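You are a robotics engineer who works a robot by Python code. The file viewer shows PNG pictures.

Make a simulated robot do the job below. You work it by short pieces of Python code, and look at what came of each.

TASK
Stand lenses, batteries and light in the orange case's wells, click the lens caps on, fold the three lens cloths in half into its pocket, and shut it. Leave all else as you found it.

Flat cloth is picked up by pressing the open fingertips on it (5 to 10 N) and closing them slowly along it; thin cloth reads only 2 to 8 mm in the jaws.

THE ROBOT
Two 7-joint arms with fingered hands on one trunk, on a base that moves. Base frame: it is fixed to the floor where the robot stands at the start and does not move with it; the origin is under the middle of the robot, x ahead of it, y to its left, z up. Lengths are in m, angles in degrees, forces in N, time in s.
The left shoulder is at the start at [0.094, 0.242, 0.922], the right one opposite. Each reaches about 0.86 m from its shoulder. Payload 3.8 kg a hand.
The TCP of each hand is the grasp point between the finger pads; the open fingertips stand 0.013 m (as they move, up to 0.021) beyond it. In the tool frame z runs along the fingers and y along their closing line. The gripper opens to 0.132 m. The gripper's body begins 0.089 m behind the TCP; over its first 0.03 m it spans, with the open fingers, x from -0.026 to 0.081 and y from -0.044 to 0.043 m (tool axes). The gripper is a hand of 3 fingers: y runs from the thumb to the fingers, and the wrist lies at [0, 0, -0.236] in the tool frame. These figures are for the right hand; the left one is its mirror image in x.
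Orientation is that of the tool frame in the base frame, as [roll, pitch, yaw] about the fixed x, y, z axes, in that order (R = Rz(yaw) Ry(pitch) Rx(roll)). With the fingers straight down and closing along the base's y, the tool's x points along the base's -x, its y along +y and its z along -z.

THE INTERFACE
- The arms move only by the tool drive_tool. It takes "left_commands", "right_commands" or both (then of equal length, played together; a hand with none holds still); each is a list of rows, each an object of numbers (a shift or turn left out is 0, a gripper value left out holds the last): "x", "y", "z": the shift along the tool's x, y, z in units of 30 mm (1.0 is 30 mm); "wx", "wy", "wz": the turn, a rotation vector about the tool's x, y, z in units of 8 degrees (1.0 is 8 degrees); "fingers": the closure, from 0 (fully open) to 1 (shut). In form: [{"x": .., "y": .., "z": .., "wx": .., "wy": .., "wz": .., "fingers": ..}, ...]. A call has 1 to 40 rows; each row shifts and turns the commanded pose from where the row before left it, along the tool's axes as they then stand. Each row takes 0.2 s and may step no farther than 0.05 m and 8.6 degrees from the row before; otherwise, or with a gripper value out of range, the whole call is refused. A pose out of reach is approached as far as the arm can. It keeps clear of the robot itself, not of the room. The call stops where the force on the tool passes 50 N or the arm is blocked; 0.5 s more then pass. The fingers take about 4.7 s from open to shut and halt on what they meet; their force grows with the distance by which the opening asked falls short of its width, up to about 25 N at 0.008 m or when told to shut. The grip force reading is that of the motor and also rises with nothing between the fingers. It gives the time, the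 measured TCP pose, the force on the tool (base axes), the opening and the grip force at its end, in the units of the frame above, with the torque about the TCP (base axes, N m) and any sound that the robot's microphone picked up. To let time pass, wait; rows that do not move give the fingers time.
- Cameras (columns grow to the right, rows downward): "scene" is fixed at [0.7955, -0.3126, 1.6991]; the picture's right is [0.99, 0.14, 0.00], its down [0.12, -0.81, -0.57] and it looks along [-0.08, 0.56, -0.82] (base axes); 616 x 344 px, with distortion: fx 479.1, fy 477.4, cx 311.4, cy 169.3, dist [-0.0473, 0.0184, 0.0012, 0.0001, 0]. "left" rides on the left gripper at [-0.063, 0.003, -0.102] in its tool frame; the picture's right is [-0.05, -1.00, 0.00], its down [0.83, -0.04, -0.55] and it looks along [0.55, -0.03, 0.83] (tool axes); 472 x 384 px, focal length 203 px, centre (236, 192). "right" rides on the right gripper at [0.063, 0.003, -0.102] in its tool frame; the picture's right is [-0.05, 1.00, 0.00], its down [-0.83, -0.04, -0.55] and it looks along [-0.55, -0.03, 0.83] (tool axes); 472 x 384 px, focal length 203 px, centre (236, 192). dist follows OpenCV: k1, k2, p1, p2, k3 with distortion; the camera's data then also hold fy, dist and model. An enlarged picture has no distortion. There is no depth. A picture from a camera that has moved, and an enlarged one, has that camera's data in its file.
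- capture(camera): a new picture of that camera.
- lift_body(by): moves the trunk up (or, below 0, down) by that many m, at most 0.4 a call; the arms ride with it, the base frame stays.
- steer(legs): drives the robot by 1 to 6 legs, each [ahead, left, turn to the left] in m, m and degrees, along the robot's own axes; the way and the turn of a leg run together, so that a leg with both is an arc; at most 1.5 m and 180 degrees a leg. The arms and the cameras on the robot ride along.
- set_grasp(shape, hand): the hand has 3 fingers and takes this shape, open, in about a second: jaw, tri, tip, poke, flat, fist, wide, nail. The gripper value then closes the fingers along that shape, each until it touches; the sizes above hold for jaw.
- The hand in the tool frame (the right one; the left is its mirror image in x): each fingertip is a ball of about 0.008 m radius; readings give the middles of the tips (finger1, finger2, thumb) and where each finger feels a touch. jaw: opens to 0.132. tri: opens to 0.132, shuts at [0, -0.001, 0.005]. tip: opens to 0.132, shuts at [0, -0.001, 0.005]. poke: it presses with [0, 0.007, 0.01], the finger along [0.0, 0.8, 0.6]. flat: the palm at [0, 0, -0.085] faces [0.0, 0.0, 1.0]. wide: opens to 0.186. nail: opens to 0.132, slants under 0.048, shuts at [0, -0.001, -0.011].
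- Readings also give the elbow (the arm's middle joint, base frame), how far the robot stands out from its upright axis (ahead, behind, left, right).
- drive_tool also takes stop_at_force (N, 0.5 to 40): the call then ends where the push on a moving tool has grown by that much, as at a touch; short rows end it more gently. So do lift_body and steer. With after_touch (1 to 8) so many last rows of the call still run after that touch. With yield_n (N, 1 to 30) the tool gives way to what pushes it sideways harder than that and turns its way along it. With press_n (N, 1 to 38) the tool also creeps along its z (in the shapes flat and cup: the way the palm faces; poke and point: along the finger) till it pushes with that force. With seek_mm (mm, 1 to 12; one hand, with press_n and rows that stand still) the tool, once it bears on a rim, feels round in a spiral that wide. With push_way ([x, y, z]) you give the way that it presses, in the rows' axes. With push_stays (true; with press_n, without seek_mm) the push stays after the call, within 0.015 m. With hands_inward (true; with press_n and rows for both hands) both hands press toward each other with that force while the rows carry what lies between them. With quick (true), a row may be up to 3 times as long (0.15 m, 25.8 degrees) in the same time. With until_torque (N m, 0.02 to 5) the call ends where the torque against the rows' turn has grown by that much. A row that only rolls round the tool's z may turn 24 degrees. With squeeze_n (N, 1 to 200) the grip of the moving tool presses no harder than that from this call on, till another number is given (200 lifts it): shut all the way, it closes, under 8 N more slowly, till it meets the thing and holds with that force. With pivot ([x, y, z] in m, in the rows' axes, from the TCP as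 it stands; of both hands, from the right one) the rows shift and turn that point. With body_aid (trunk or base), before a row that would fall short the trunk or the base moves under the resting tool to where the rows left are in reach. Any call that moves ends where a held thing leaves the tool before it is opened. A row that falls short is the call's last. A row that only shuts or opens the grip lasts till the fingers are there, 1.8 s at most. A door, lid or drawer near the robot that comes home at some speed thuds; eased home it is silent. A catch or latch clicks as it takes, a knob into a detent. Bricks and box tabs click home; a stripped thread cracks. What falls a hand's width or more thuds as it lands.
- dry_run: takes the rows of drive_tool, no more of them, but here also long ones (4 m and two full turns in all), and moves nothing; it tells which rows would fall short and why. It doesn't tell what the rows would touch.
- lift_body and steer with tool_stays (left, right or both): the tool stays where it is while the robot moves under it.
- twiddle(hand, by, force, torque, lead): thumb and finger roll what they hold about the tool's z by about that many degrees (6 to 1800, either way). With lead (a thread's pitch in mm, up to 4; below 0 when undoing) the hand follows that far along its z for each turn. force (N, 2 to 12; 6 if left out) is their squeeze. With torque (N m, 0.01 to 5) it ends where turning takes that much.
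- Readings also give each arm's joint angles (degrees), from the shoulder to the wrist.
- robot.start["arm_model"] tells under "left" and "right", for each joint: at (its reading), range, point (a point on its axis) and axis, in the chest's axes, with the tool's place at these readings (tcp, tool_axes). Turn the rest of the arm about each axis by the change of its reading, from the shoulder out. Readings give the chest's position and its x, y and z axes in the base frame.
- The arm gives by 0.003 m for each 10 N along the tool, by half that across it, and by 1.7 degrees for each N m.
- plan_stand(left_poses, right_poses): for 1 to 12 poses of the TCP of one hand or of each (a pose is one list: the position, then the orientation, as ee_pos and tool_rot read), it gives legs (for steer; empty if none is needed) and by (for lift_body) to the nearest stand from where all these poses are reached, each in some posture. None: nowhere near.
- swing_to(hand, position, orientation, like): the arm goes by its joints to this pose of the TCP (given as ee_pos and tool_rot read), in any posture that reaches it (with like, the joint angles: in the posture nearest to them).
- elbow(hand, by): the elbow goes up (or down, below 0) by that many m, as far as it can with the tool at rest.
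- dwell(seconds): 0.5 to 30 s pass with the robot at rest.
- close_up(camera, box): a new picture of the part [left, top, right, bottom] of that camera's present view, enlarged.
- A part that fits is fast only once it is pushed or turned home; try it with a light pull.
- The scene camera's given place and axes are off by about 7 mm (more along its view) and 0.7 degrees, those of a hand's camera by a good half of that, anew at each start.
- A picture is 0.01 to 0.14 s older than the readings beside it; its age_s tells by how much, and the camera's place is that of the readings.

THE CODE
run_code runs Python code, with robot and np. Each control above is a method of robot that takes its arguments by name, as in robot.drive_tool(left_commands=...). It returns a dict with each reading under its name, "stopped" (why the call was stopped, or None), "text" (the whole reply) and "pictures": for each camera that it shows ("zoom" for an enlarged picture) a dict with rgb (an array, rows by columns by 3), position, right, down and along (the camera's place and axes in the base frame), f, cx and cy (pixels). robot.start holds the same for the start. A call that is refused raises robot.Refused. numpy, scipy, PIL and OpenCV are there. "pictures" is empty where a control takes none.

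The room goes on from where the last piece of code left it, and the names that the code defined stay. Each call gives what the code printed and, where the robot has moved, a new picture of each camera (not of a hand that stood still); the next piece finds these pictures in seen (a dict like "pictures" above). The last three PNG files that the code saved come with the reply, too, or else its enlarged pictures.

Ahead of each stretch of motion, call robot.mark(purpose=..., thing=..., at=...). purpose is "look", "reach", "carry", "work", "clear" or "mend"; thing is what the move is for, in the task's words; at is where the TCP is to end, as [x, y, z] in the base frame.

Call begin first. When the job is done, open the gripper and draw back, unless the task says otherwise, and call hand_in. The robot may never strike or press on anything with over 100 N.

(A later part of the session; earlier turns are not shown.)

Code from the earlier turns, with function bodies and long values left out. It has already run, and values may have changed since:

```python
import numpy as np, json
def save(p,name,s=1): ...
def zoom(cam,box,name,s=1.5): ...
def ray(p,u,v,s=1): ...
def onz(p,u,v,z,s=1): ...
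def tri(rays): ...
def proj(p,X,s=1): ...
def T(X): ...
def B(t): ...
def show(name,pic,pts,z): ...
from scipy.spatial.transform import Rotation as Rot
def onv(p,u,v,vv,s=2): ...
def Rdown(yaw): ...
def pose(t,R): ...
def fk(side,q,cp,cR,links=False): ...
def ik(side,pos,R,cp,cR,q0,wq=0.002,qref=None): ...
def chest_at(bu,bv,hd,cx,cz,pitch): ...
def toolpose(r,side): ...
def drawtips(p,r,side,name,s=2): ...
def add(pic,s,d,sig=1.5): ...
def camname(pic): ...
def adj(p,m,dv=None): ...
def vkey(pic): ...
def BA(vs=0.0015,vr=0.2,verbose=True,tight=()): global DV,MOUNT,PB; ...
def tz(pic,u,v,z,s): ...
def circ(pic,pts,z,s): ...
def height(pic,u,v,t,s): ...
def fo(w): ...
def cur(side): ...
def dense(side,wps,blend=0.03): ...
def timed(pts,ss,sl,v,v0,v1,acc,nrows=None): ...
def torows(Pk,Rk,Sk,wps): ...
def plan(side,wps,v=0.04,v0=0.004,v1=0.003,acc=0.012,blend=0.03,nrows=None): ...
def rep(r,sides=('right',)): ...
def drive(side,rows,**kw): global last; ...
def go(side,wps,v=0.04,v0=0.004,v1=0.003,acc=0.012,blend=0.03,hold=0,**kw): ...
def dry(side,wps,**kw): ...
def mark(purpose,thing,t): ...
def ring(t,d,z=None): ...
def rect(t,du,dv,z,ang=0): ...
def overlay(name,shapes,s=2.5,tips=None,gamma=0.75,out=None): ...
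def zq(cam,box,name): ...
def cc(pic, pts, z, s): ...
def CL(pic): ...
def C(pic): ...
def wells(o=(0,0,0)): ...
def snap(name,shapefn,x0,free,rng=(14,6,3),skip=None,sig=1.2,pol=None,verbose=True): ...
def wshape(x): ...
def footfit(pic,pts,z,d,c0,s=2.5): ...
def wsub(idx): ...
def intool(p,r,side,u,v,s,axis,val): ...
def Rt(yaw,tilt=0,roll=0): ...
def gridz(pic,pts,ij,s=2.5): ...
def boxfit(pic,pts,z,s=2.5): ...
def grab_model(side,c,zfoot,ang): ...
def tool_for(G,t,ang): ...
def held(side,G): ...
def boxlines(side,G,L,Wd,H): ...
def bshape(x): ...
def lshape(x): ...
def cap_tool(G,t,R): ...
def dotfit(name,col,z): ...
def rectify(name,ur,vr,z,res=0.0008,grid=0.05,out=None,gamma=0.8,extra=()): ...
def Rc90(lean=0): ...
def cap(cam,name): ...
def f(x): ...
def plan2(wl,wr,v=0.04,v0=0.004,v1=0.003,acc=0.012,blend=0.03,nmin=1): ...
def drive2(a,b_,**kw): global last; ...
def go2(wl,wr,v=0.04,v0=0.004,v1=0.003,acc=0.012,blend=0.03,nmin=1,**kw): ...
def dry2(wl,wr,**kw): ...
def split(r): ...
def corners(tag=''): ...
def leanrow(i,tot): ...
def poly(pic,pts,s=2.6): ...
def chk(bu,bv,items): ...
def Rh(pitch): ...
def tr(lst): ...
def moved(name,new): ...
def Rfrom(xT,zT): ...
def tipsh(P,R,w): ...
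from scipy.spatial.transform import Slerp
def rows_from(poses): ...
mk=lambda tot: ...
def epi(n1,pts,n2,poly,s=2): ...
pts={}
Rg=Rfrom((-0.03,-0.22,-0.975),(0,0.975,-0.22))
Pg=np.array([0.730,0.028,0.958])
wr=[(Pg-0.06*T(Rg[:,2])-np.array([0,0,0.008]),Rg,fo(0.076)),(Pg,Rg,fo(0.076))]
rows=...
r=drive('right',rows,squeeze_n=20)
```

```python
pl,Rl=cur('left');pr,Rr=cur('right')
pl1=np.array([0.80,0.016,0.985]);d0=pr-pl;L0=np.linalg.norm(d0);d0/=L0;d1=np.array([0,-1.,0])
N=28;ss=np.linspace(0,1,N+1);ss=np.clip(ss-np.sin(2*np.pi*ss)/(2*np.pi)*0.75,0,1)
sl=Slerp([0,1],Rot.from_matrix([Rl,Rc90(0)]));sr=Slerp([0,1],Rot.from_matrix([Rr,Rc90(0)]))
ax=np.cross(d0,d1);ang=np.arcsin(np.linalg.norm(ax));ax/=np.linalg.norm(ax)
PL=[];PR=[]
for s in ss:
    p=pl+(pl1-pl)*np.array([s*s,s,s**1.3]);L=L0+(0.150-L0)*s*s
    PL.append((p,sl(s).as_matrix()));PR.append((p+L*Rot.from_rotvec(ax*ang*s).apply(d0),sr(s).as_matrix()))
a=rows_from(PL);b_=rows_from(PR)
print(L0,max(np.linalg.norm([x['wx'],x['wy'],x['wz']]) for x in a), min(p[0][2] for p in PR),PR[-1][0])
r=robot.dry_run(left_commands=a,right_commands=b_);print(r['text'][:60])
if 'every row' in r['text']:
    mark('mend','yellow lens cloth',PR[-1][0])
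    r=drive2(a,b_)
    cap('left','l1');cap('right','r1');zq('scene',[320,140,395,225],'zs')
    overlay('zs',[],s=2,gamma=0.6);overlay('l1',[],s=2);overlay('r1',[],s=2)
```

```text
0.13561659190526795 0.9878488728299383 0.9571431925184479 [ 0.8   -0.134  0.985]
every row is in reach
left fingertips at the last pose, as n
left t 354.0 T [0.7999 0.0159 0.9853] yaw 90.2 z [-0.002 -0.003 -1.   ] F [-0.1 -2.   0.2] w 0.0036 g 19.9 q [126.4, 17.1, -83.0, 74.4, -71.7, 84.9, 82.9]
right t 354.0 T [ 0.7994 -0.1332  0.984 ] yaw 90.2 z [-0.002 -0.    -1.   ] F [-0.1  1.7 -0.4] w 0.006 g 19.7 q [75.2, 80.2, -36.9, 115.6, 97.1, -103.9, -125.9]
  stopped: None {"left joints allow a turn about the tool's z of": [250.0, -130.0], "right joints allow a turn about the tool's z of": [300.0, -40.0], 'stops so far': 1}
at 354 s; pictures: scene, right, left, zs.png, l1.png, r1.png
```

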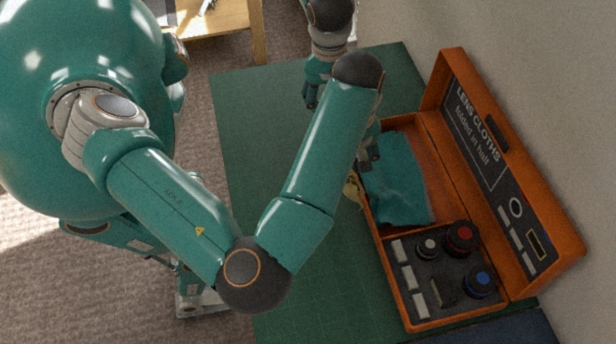

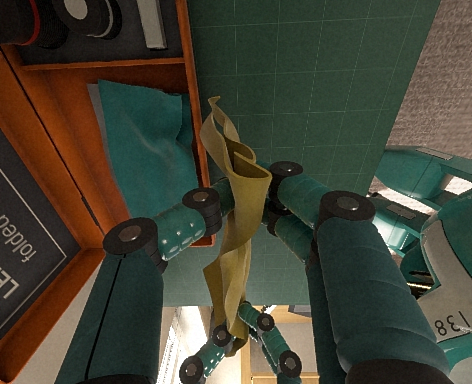

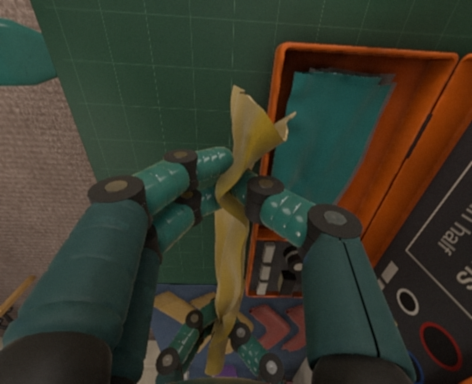

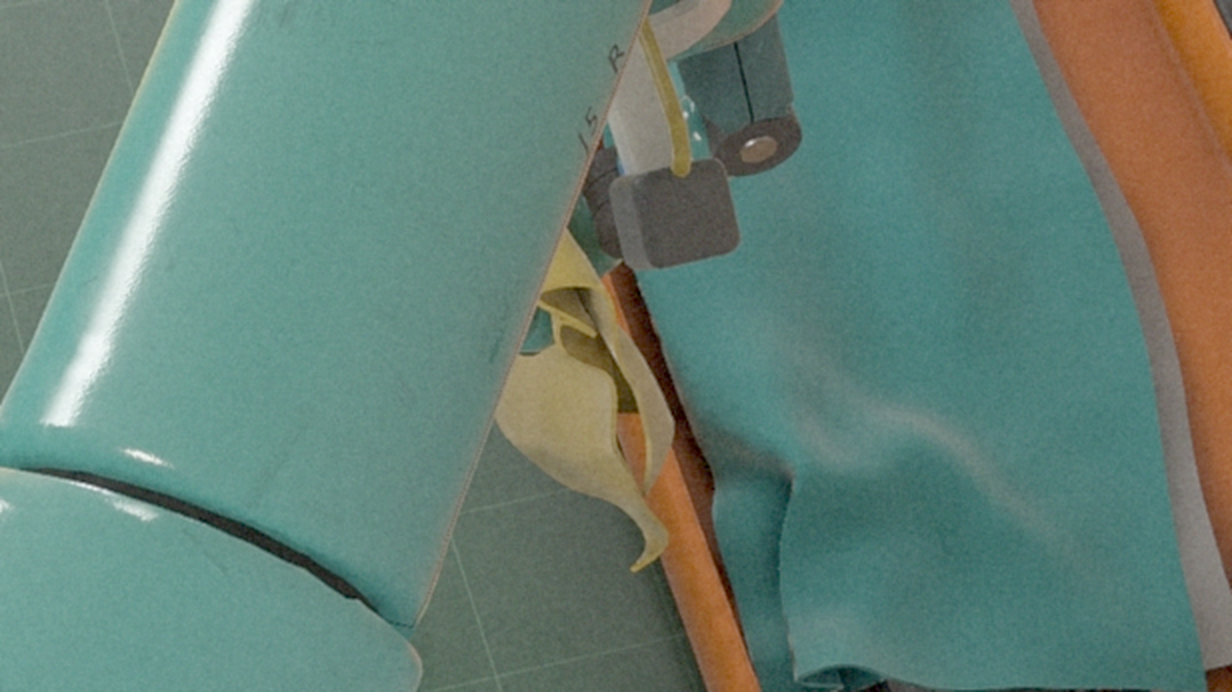

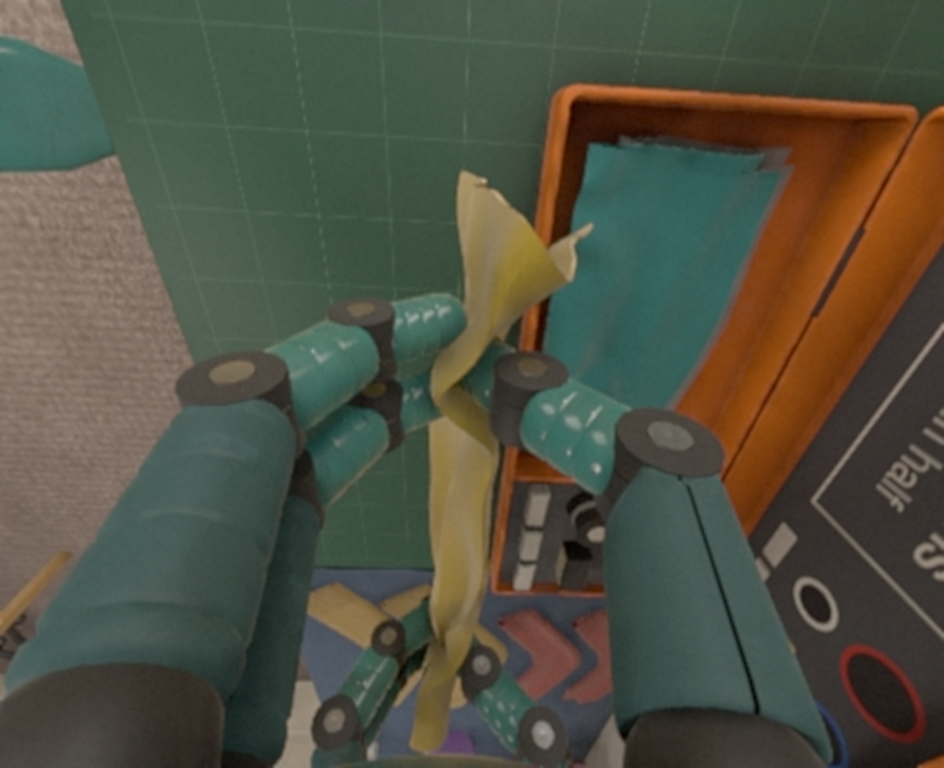

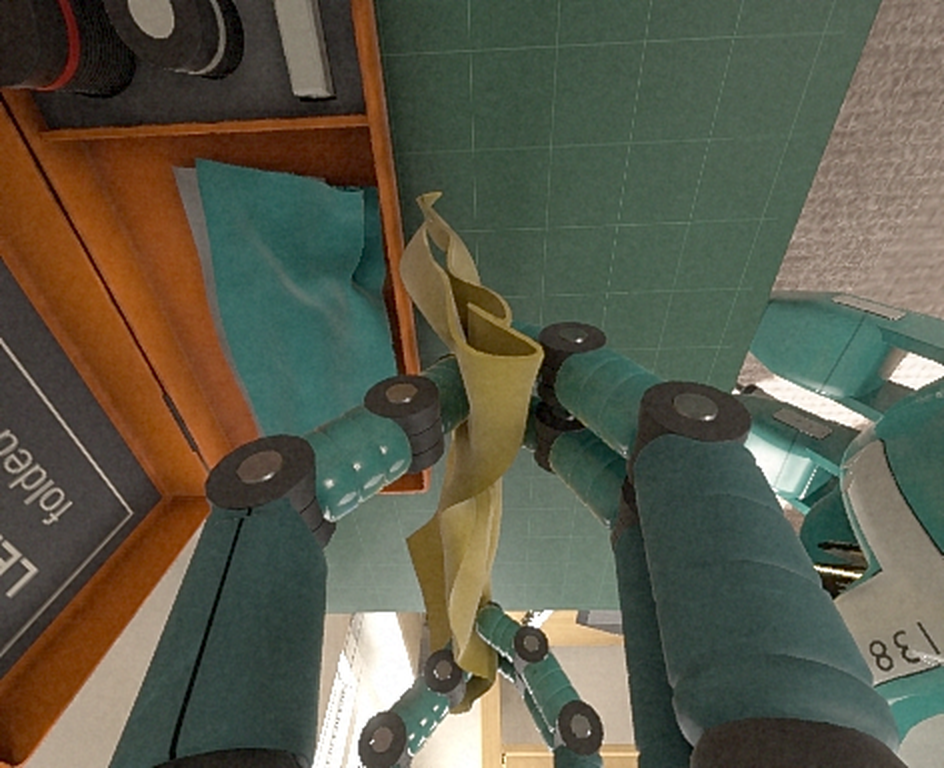

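```python
zq('right',[185,85,290,200],'zr');zq('left',[210,70,315,170],'zl');overlay('zr',[],s=2,gamma=0.6);overlay('zl',[],s=2,gamma=0.6)
print('near R',tr([('r1',441,193,2),('zs',632,572,2)]))
print('far R',tr([('r1',432,222,2),('zs',648,495,2)]))
print('far L',tr([('r1',407,537,2),('l1',590,225,2)]))
print('fold R',tr([('r1',510,355,2),('l1',428,750,2)]))
print('fold L',tr([('r1',462,712,2),('l1',562,278,2)]))
for z in (0.87,0.89):print('near L',tz('l1',463,173,z,2))
```

```text
near R (array([ 0.8121, -0.1748,  0.908 ]), array([0.0014, 0.0014]))
far R (array([ 0.8146, -0.1699,  0.9343]), array([0.002, 0.002]))
far L (array([0.8513, 0.0398, 0.91  ]), array([0.0008, 0.0008]))
fold R (array([ 0.792 , -0.1663,  1.024 ]), array([0.0009, 0.0009]))
fold L (array([0.816 , 0.0495, 1.0062]), array([0.0029, 0.0029]))
near L [0.7971 0.0521 0.87  ]
near L [0.7973 0.0543 0.89  ]
at 355 s; pictures: zr.png, zl.png
```

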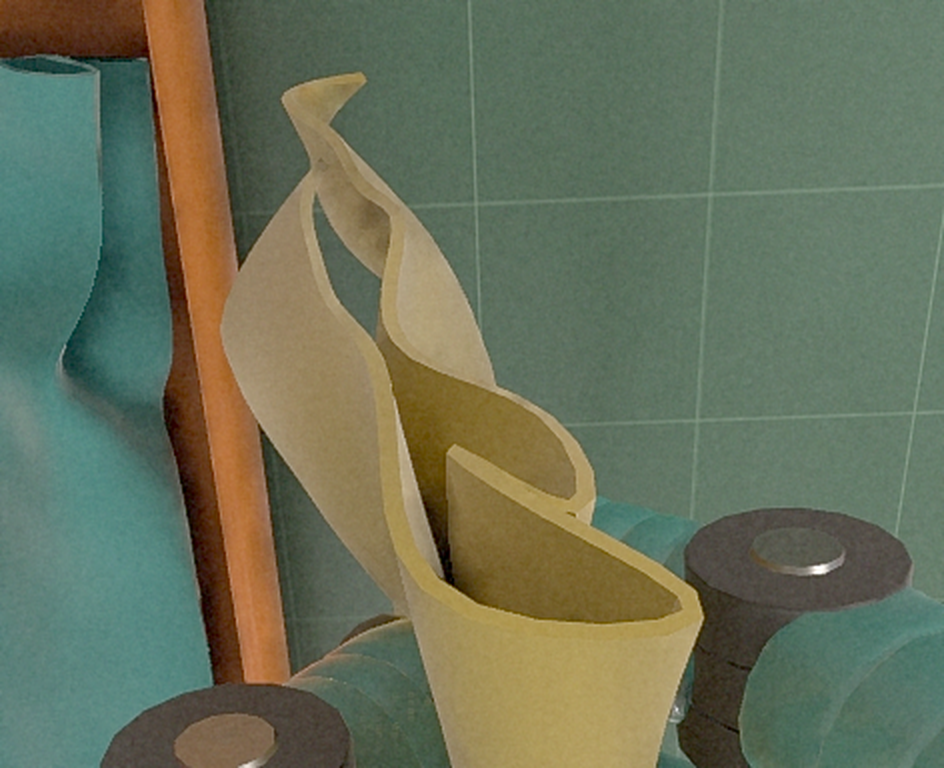

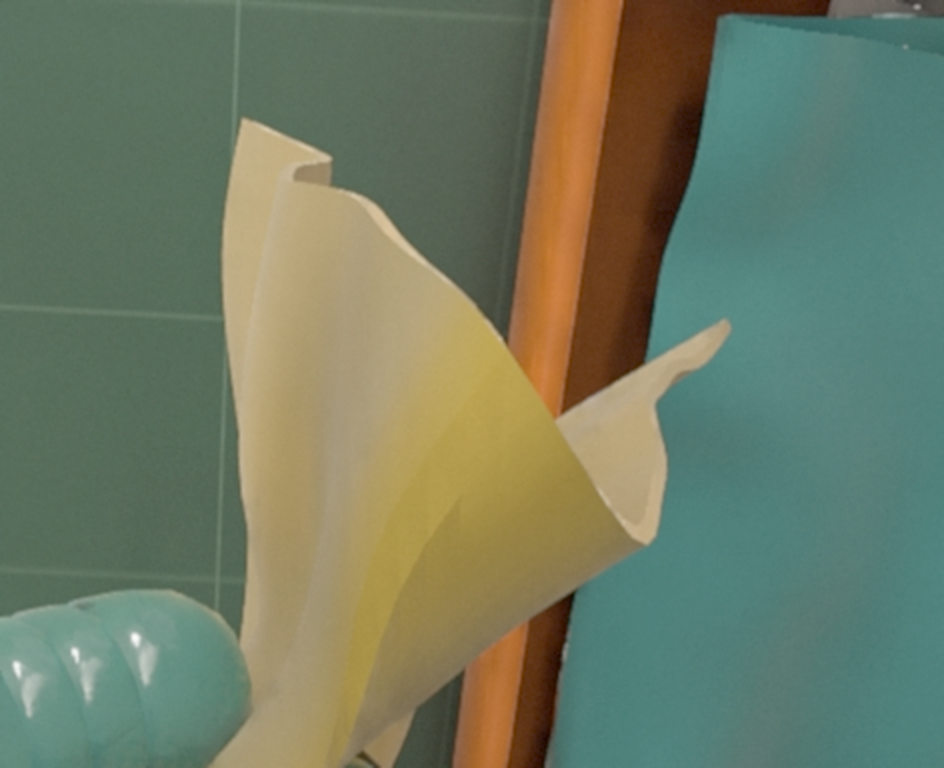

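```python
wl=[((0.83,0.015,0.982),Rc90(3)),((0.91,0.016,0.968),Rc90(10)),((0.985,0.016,0.937),Rc90(16))]
wr=[((0.83,-0.130,0.976),Rc90(3)),((0.912,-0.128,0.952),Rc90(10)),((0.99,-0.127,0.916),Rc90(17))]
kw=dict(v=0.016,v0=0.002,v1=0.002,acc=0.002,blend=0.03)
if dry2(wl,wr,**kw):
    mark('carry','yellow lens cloth',wr[-1][0])
    r=go2(wl,wr,**kw)
    cap('left','l1');cap('right','r1');zq('scene',[410,145,485,220],'zs')
    overlay('zs',[],s=2,gamma=0.6);overlay('l1',[],s=2);overlay('r1',[],s=2)
```

```text
19 every row is in reach
left 
left t 358.7 T [0.9843 0.0167 0.9375] yaw 90.2 z [ 0.277 -0.003 -0.961] F [-0.2 -0.9 -0.5] w 0.0036 g 20.1 q [120.9, 1.3, -89.8, 30.3, -84.0, 76.2, 54.9]
right t 358.7 T [ 0.9904 -0.1283  0.9167] yaw 90.0 z [ 0.294 -0.004 -0.956] F [-0.1  1.2  0.1] w 0.006 g 20.2 q [78.4, 62.1, -45.2, 87.1, 69.6, -87.1, -141.7]
  stopped: None {"left joints allow a turn about the tool's z of": [220.0, -120.0], "right joints allow a turn about the tool's z of": [340.0, -30.0], 'stops so far': 1}
at 359 s; pictures: scene, right, left, zs.png, l1.png, r1.png
```

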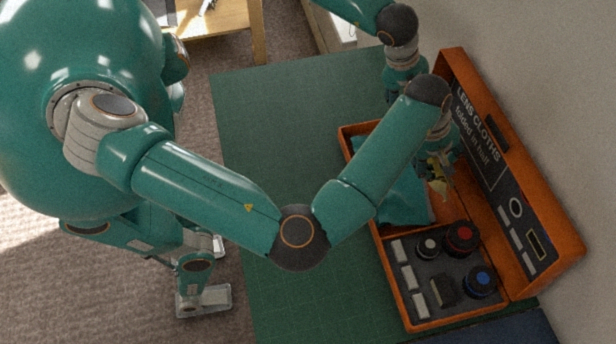

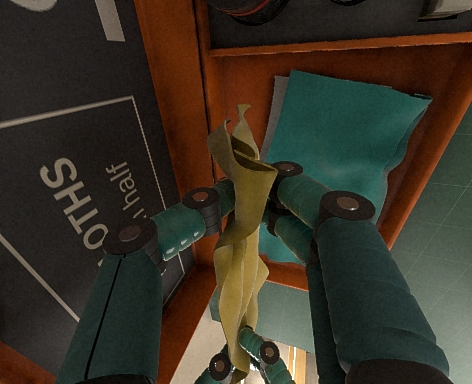

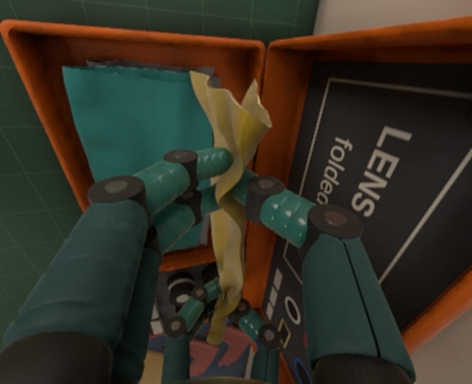

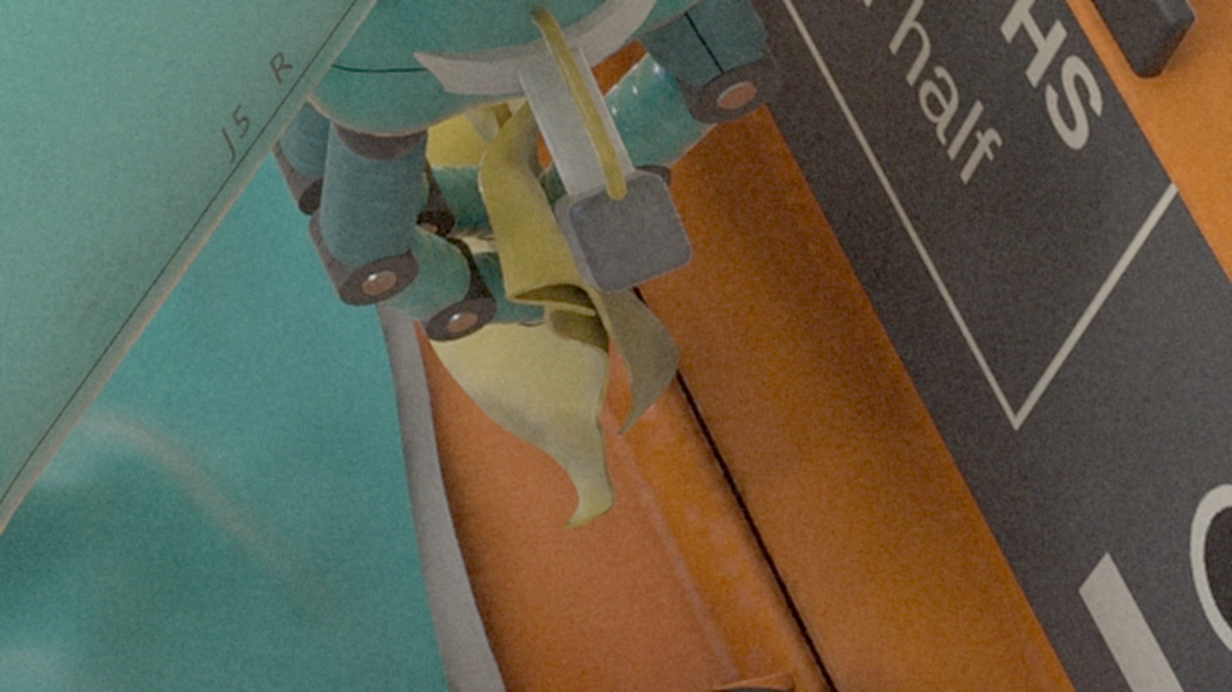

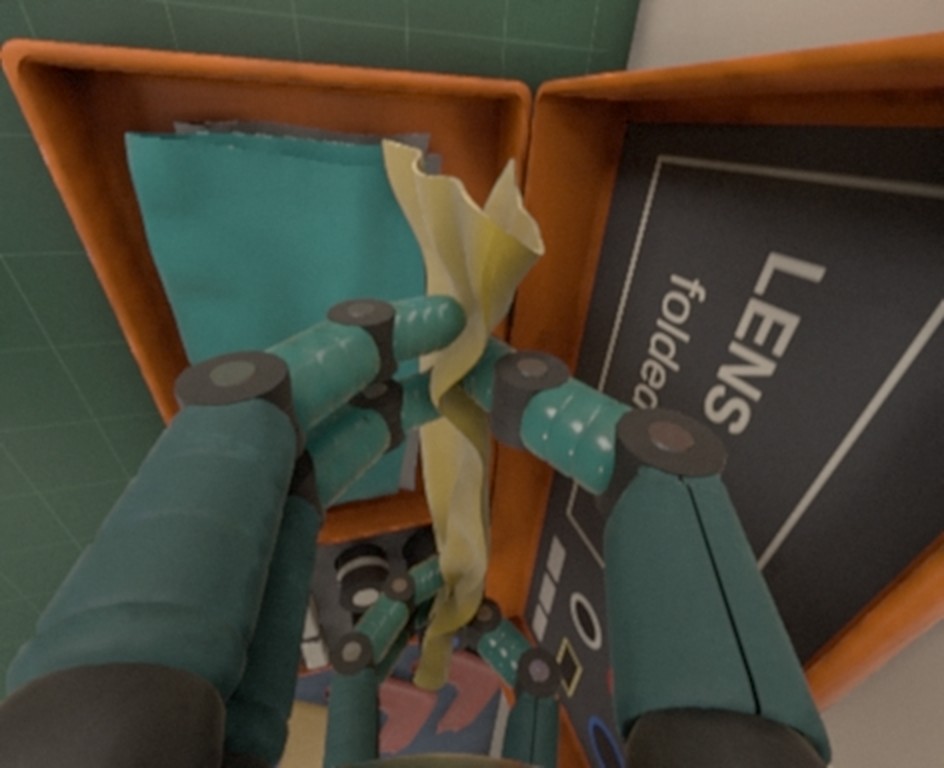

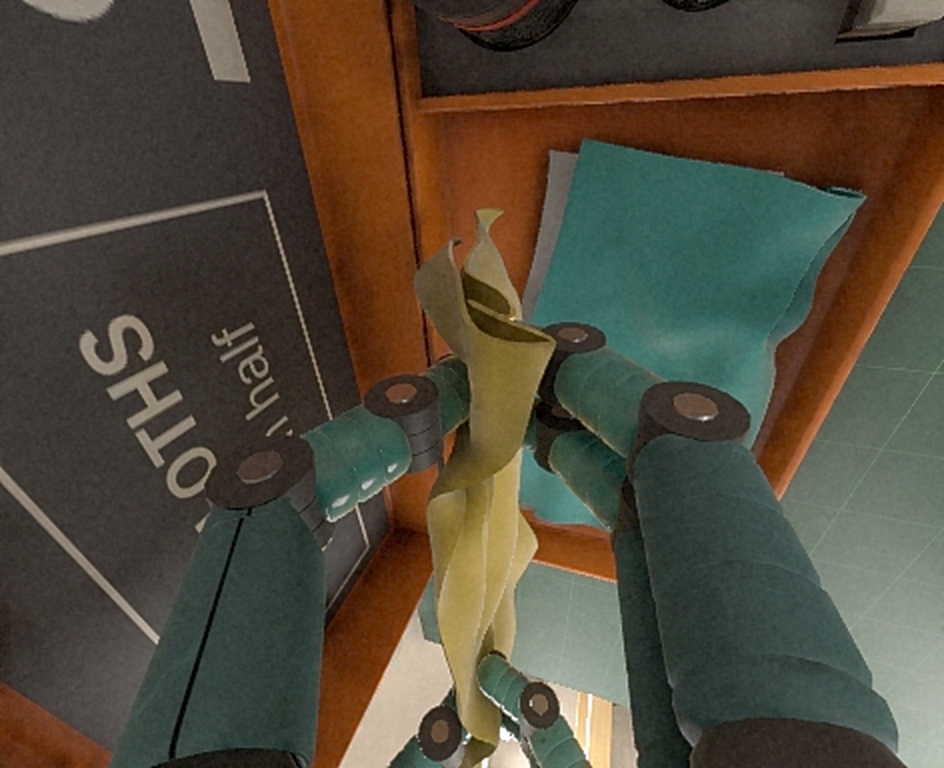

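```python
print('near L',tr([('r1',537,547,2),('l1',383,141,2)]))
print('far L',tr([('r1',436,570,2),('l1',513,160,2)]))
print('near R',tr([('r1',502,210,2),('zs',566,527,2)]))
print('far R',tr([('r1',461,241,2),('zs',620,433,2)]))
zq('left',[180,60,290,190],'zl');overlay('zl',[],s=2,gamma=0.6)
zq('right',[200,225,285,345],'zr');overlay('zr',[],s=2,gamma=0.6)
```

```text
near L (array([0.9775, 0.0651, 0.8312]), array([0.0006, 0.0006]))
far L (array([1.0321, 0.0611, 0.8662]), array([0.0088, 0.0088]))
near R (array([ 1.0025, -0.1616,  0.836 ]), array([0.0014, 0.0014]))
far R (array([ 1.0119, -0.1554,  0.8626]), array([0.0012, 0.0012]))
at 359 s; pictures: zl.png, zr.png
```

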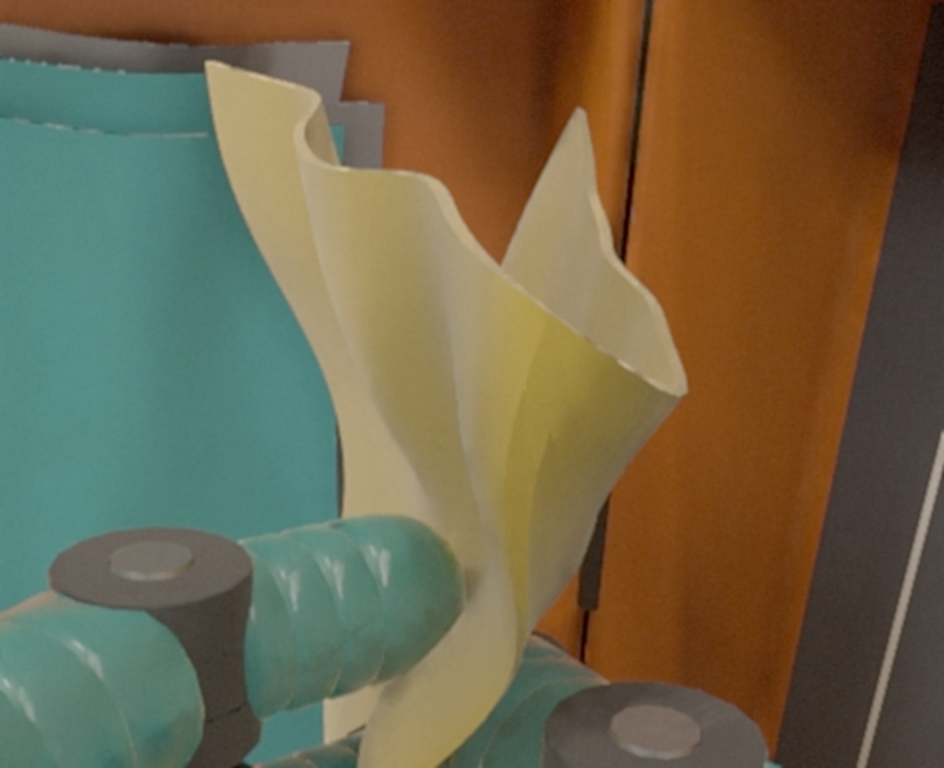

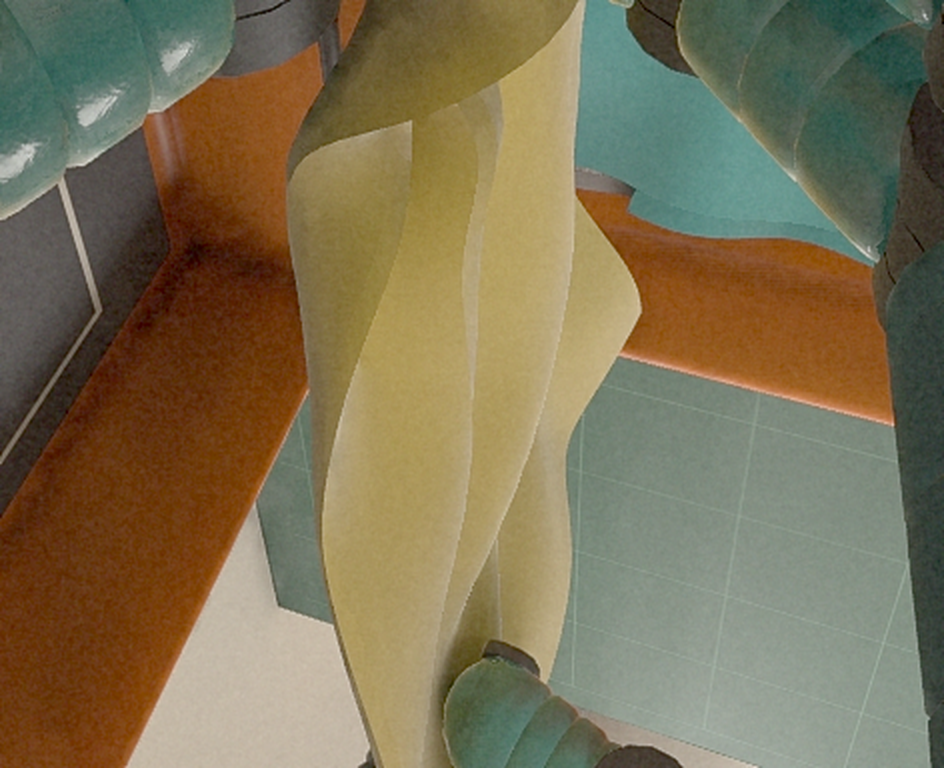

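```python
wl=[((0.992,0.014,0.913),Rc90(20)),((0.984,0.014,0.900),Rc90(22)),((0.95,0.014,0.887),Rc90(24)),((0.925,0.015,0.86),Rc90(23)),((0.904,0.015,0.829),Rc90(18))]
wr=[((0.986,-0.129,0.890),Rc90(20)),((0.974,-0.129,0.876),Rc90(22)),((0.947,-0.129,0.864),Rc90(24)),((0.930,-0.129,0.846),Rc90(24)),((0.917,-0.129,0.828),Rc90(22))]
kw=dict(v=0.009,v0=0.002,v1=0.002,acc=0.002,blend=0.012)
if dry2(wl,wr,**kw):
    mark('carry','yellow lens cloth',wr[-1][0])
    r=go2(wl,wr,**kw)
    cap('left','l1');cap('right','r1')
    zq('left',[195,60,385,230],'zl');zq('right',[100,60,300,250],'zr');zq('right',[140,200,300,345],'zr2')
    for n in('zl','zr','zr2'):overlay(n,[],s=2,gamma=0.55)
```

```text
20 every row is in reach
left 
left t 363.6 T [0.905  0.0153 0.8295] yaw 89.8 z [ 0.312  0.004 -0.95 ] F [-0.  -0.6 -0.2] w 0.0036 g 19.6 q [115.6, 8.1, -98.6, 63.9, -94.7, 65.8, 83.9]
right t 363.6 T [ 0.9173 -0.129   0.8277] yaw 89.9 z [ 0.373  0.005 -0.928] F [ 0.3  0.6 -0.1] w 0.0038 g 20.3 q [60.6, 69.3, -45.5, 108.1, 59.3, -74.8, -128.6]
  stopped: None {"left joints allow a turn about the tool's z of": [250.0, -90.0], "right joints allow a turn about the tool's z of": [360.0, -50.0], 'stops so far': 1}
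at 364 s; pictures: scene, right, left, zl.png, zr.png, zr2.png
```

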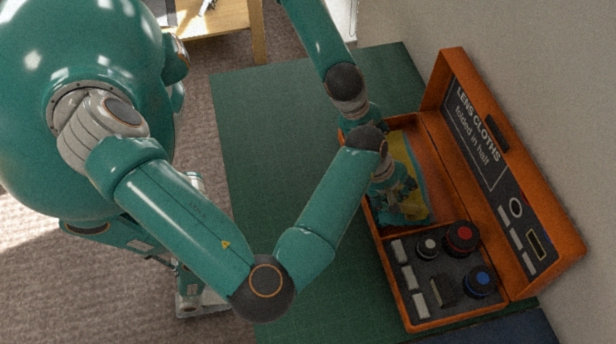

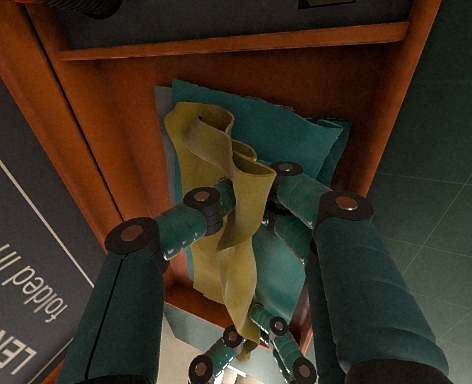

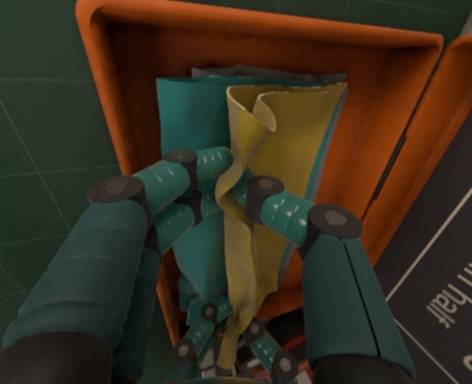

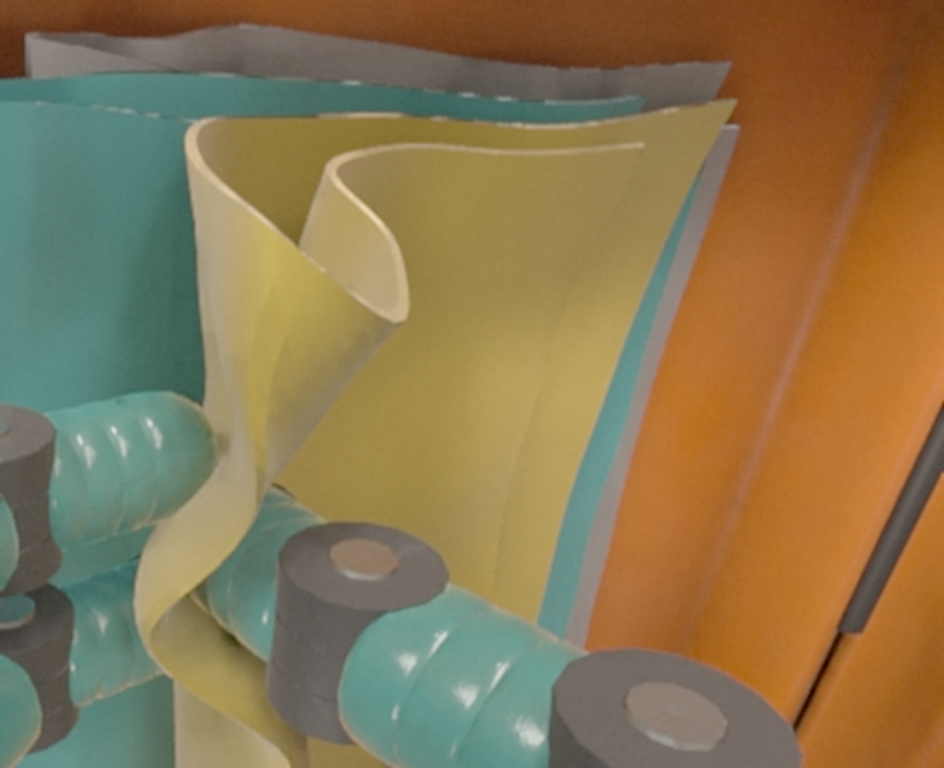

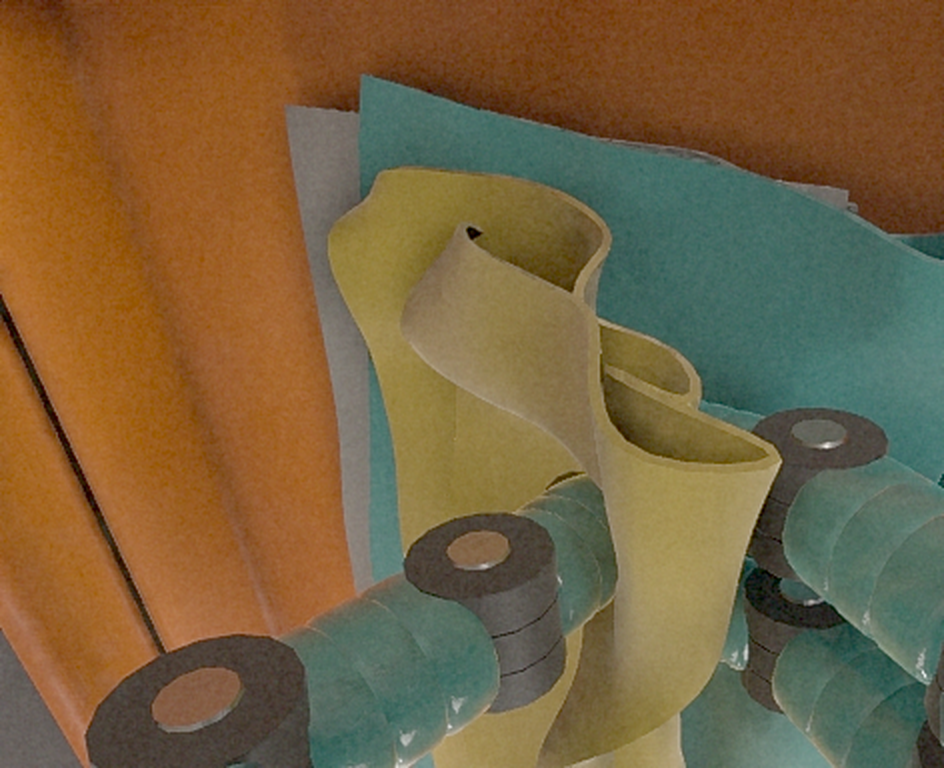

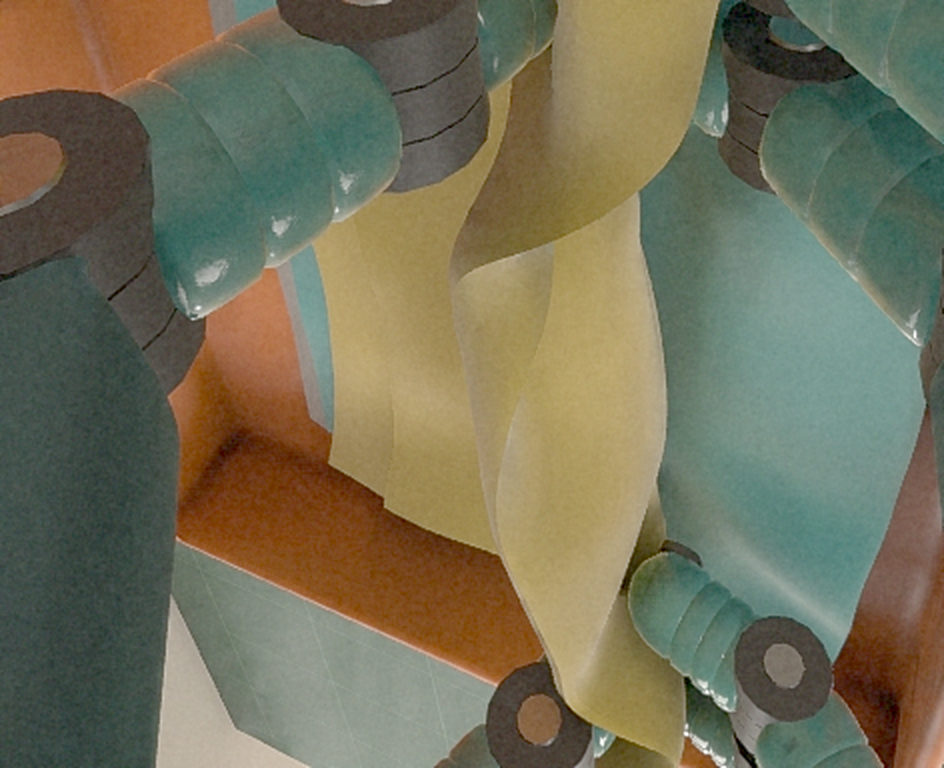

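```python
wl=[((0.911,0.015,0.842),Rc90(31)),((0.912,0.015,0.840),Rc90(37)),((0.909,0.015,0.837),Rc90(37))]
wr=[((0.930,-0.128,0.848),Rc90(38)),((0.936,-0.128,0.846),Rc90(46)),((0.927,-0.128,0.837),Rc90(44))]
kw=dict(v=0.006,v0=0.002,v1=0.002,acc=0.002,blend=0.004,nmin=10)
if dry2(wl,wr,**kw):
    mark('work','yellow lens cloth',wr[-1][0])
    r=go2(wl,wr,**kw)
    zq('left',[195,40,385,210],'zl');zq('right',[110,50,310,240],'zr');zq('scene',[365,160,455,240],'zs')
    for n in('zl','zr','zs'):overlay(n,[],s=2,gamma=0.55)
```

```text
15 every row is in reach
left 
left t 366.9 T [0.9087 0.0154 0.8368] yaw 90.0 z [ 0.598 -0.004 -0.802] F [-0.3  0.1 -0.5] w 0.0036 g 19.8 q [121.3, 7.6, -107.9, 78.3, -114.2, 63.3, 110.0]
right t 366.9 T [ 0.9268 -0.1277  0.8375] yaw 90.0 z [ 0.7   -0.002 -0.714] F [ 0.2  0.3 -0.2] w 0.0038 g 20.6 q [48.8, 72.1, -43.3, 120.3, 29.6, -63.4, -112.7]
  stopped: None {"left joints allow a turn about the tool's z of": [280.0, -90.0], "right joints allow a turn about the tool's z of": [300.0, -120.0], 'stops so far': 1}
at 367 s; pictures: scene, right, left, zl.png, zr.png, zs.png
```

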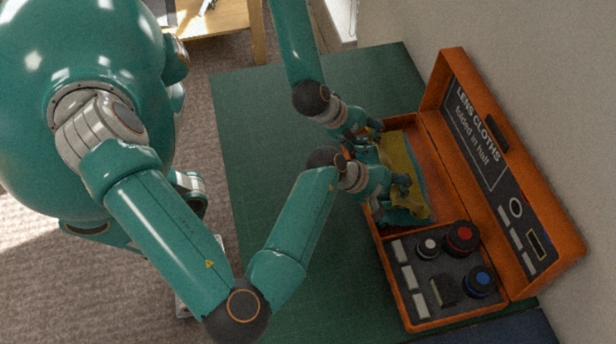

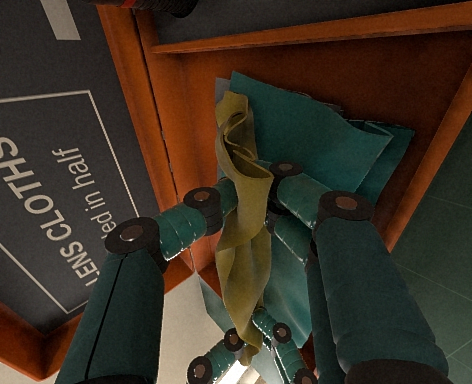

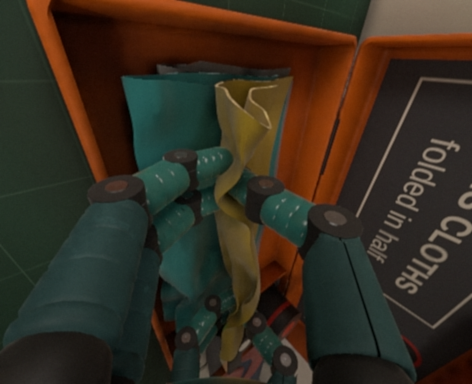

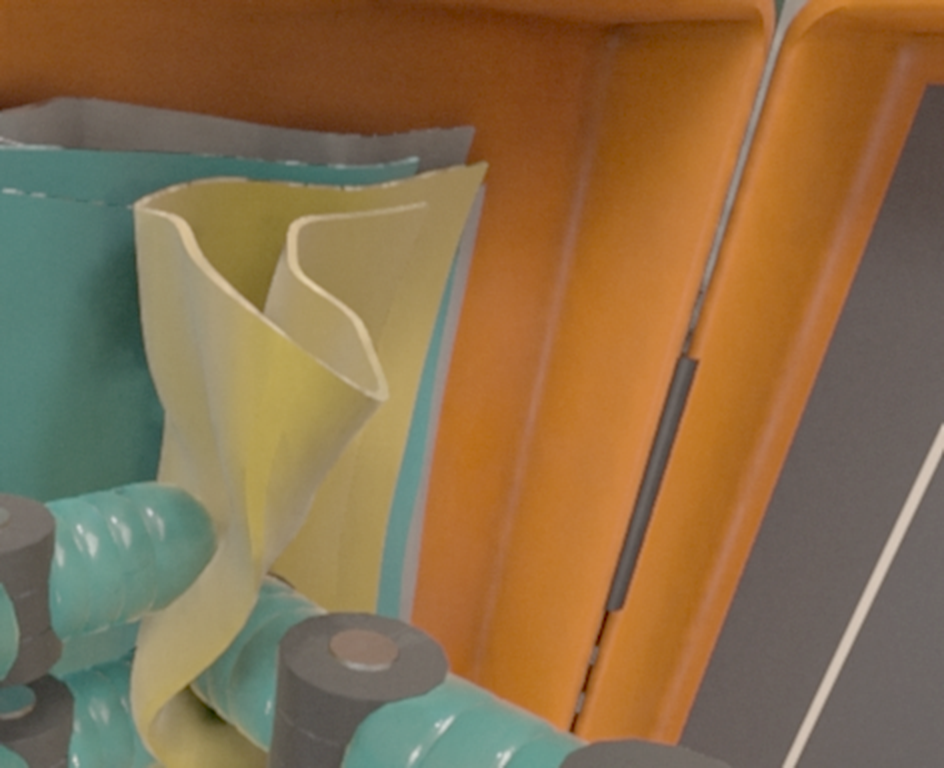

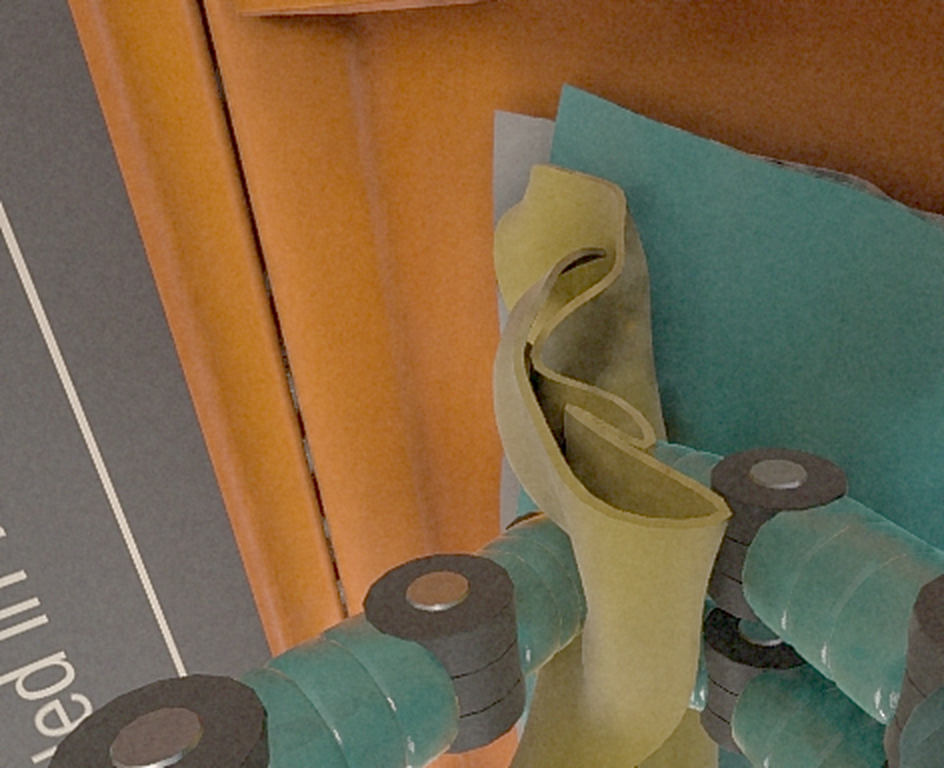

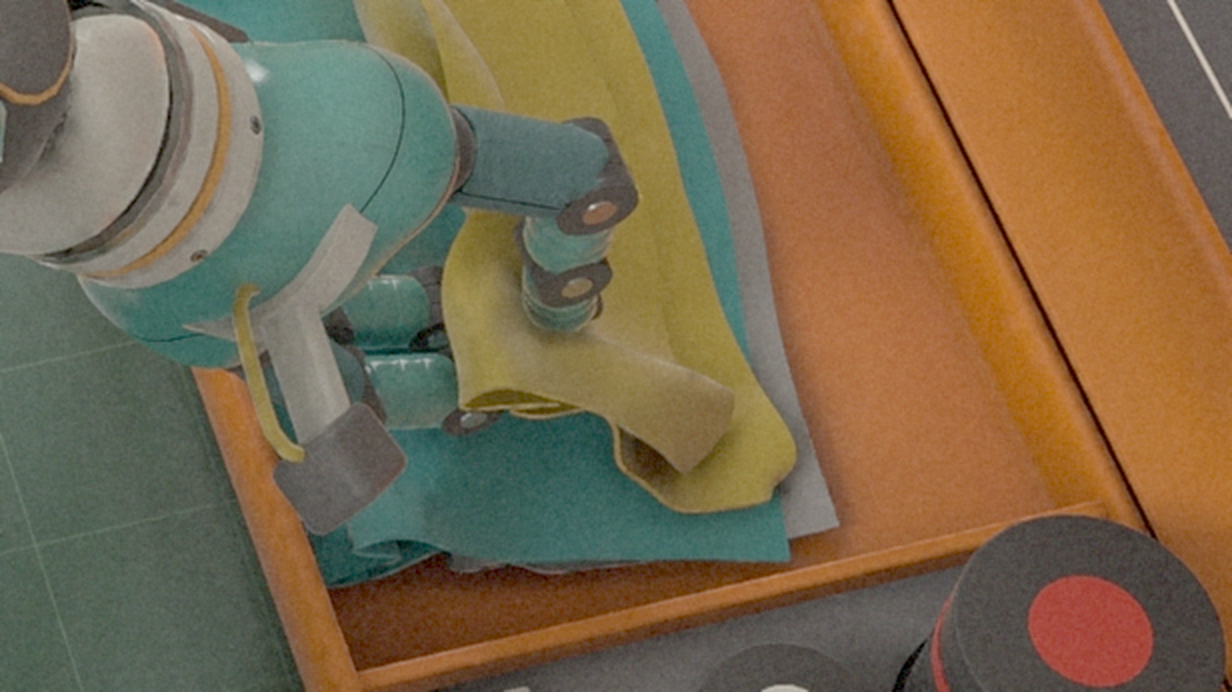

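```python
wl=[((0.913,0.015,0.845),Rc90(37)),((0.919,0.015,0.853),Rc90(37))]
wr=[((0.940,-0.126,0.858),Rc90(48)),((0.956,-0.123,0.876),Rc90(50))]
kw=dict(v=0.008,v0=0.003,v1=0.003,acc=0.003,blend=0.006,nmin=6)
mark('mend','yellow lens cloth',wr[-1][0])
r=go2(wl,wr,**kw)
zq('right',[130,60,310,230],'zr');zq('scene',[380,160,470,240],'zs')
for n in('zr','zs'):overlay(n,[],s=2,gamma=0.55)
```

```text
left t 368.8 T [0.9184 0.0145 0.8522] yaw 89.8 z [ 0.606  0.    -0.795] F [-0.4  0.1 -0.4] w 0.0036 g 20.0 q [122.3, 8.1, -107.0, 77.1, -112.9, 63.7, 107.7]
right t 368.8 T [ 0.9565 -0.1234  0.8757] yaw 89.9 z [ 0.764  0.001 -0.645] F [ 0.2  0.2 -0.3] w 0.0038 g 20.1 q [51.9, 71.5, -41.9, 119.1, 28.0, -62.9, -112.9]
  stopped: None {"left joints allow a turn about the tool's z of": [280.0, -100.0], "right joints allow a turn about the tool's z of": [310.0, -120.0], 'stops so far': 1}
at 369 s; pictures: scene, right, left, zr.png, zs.png
```

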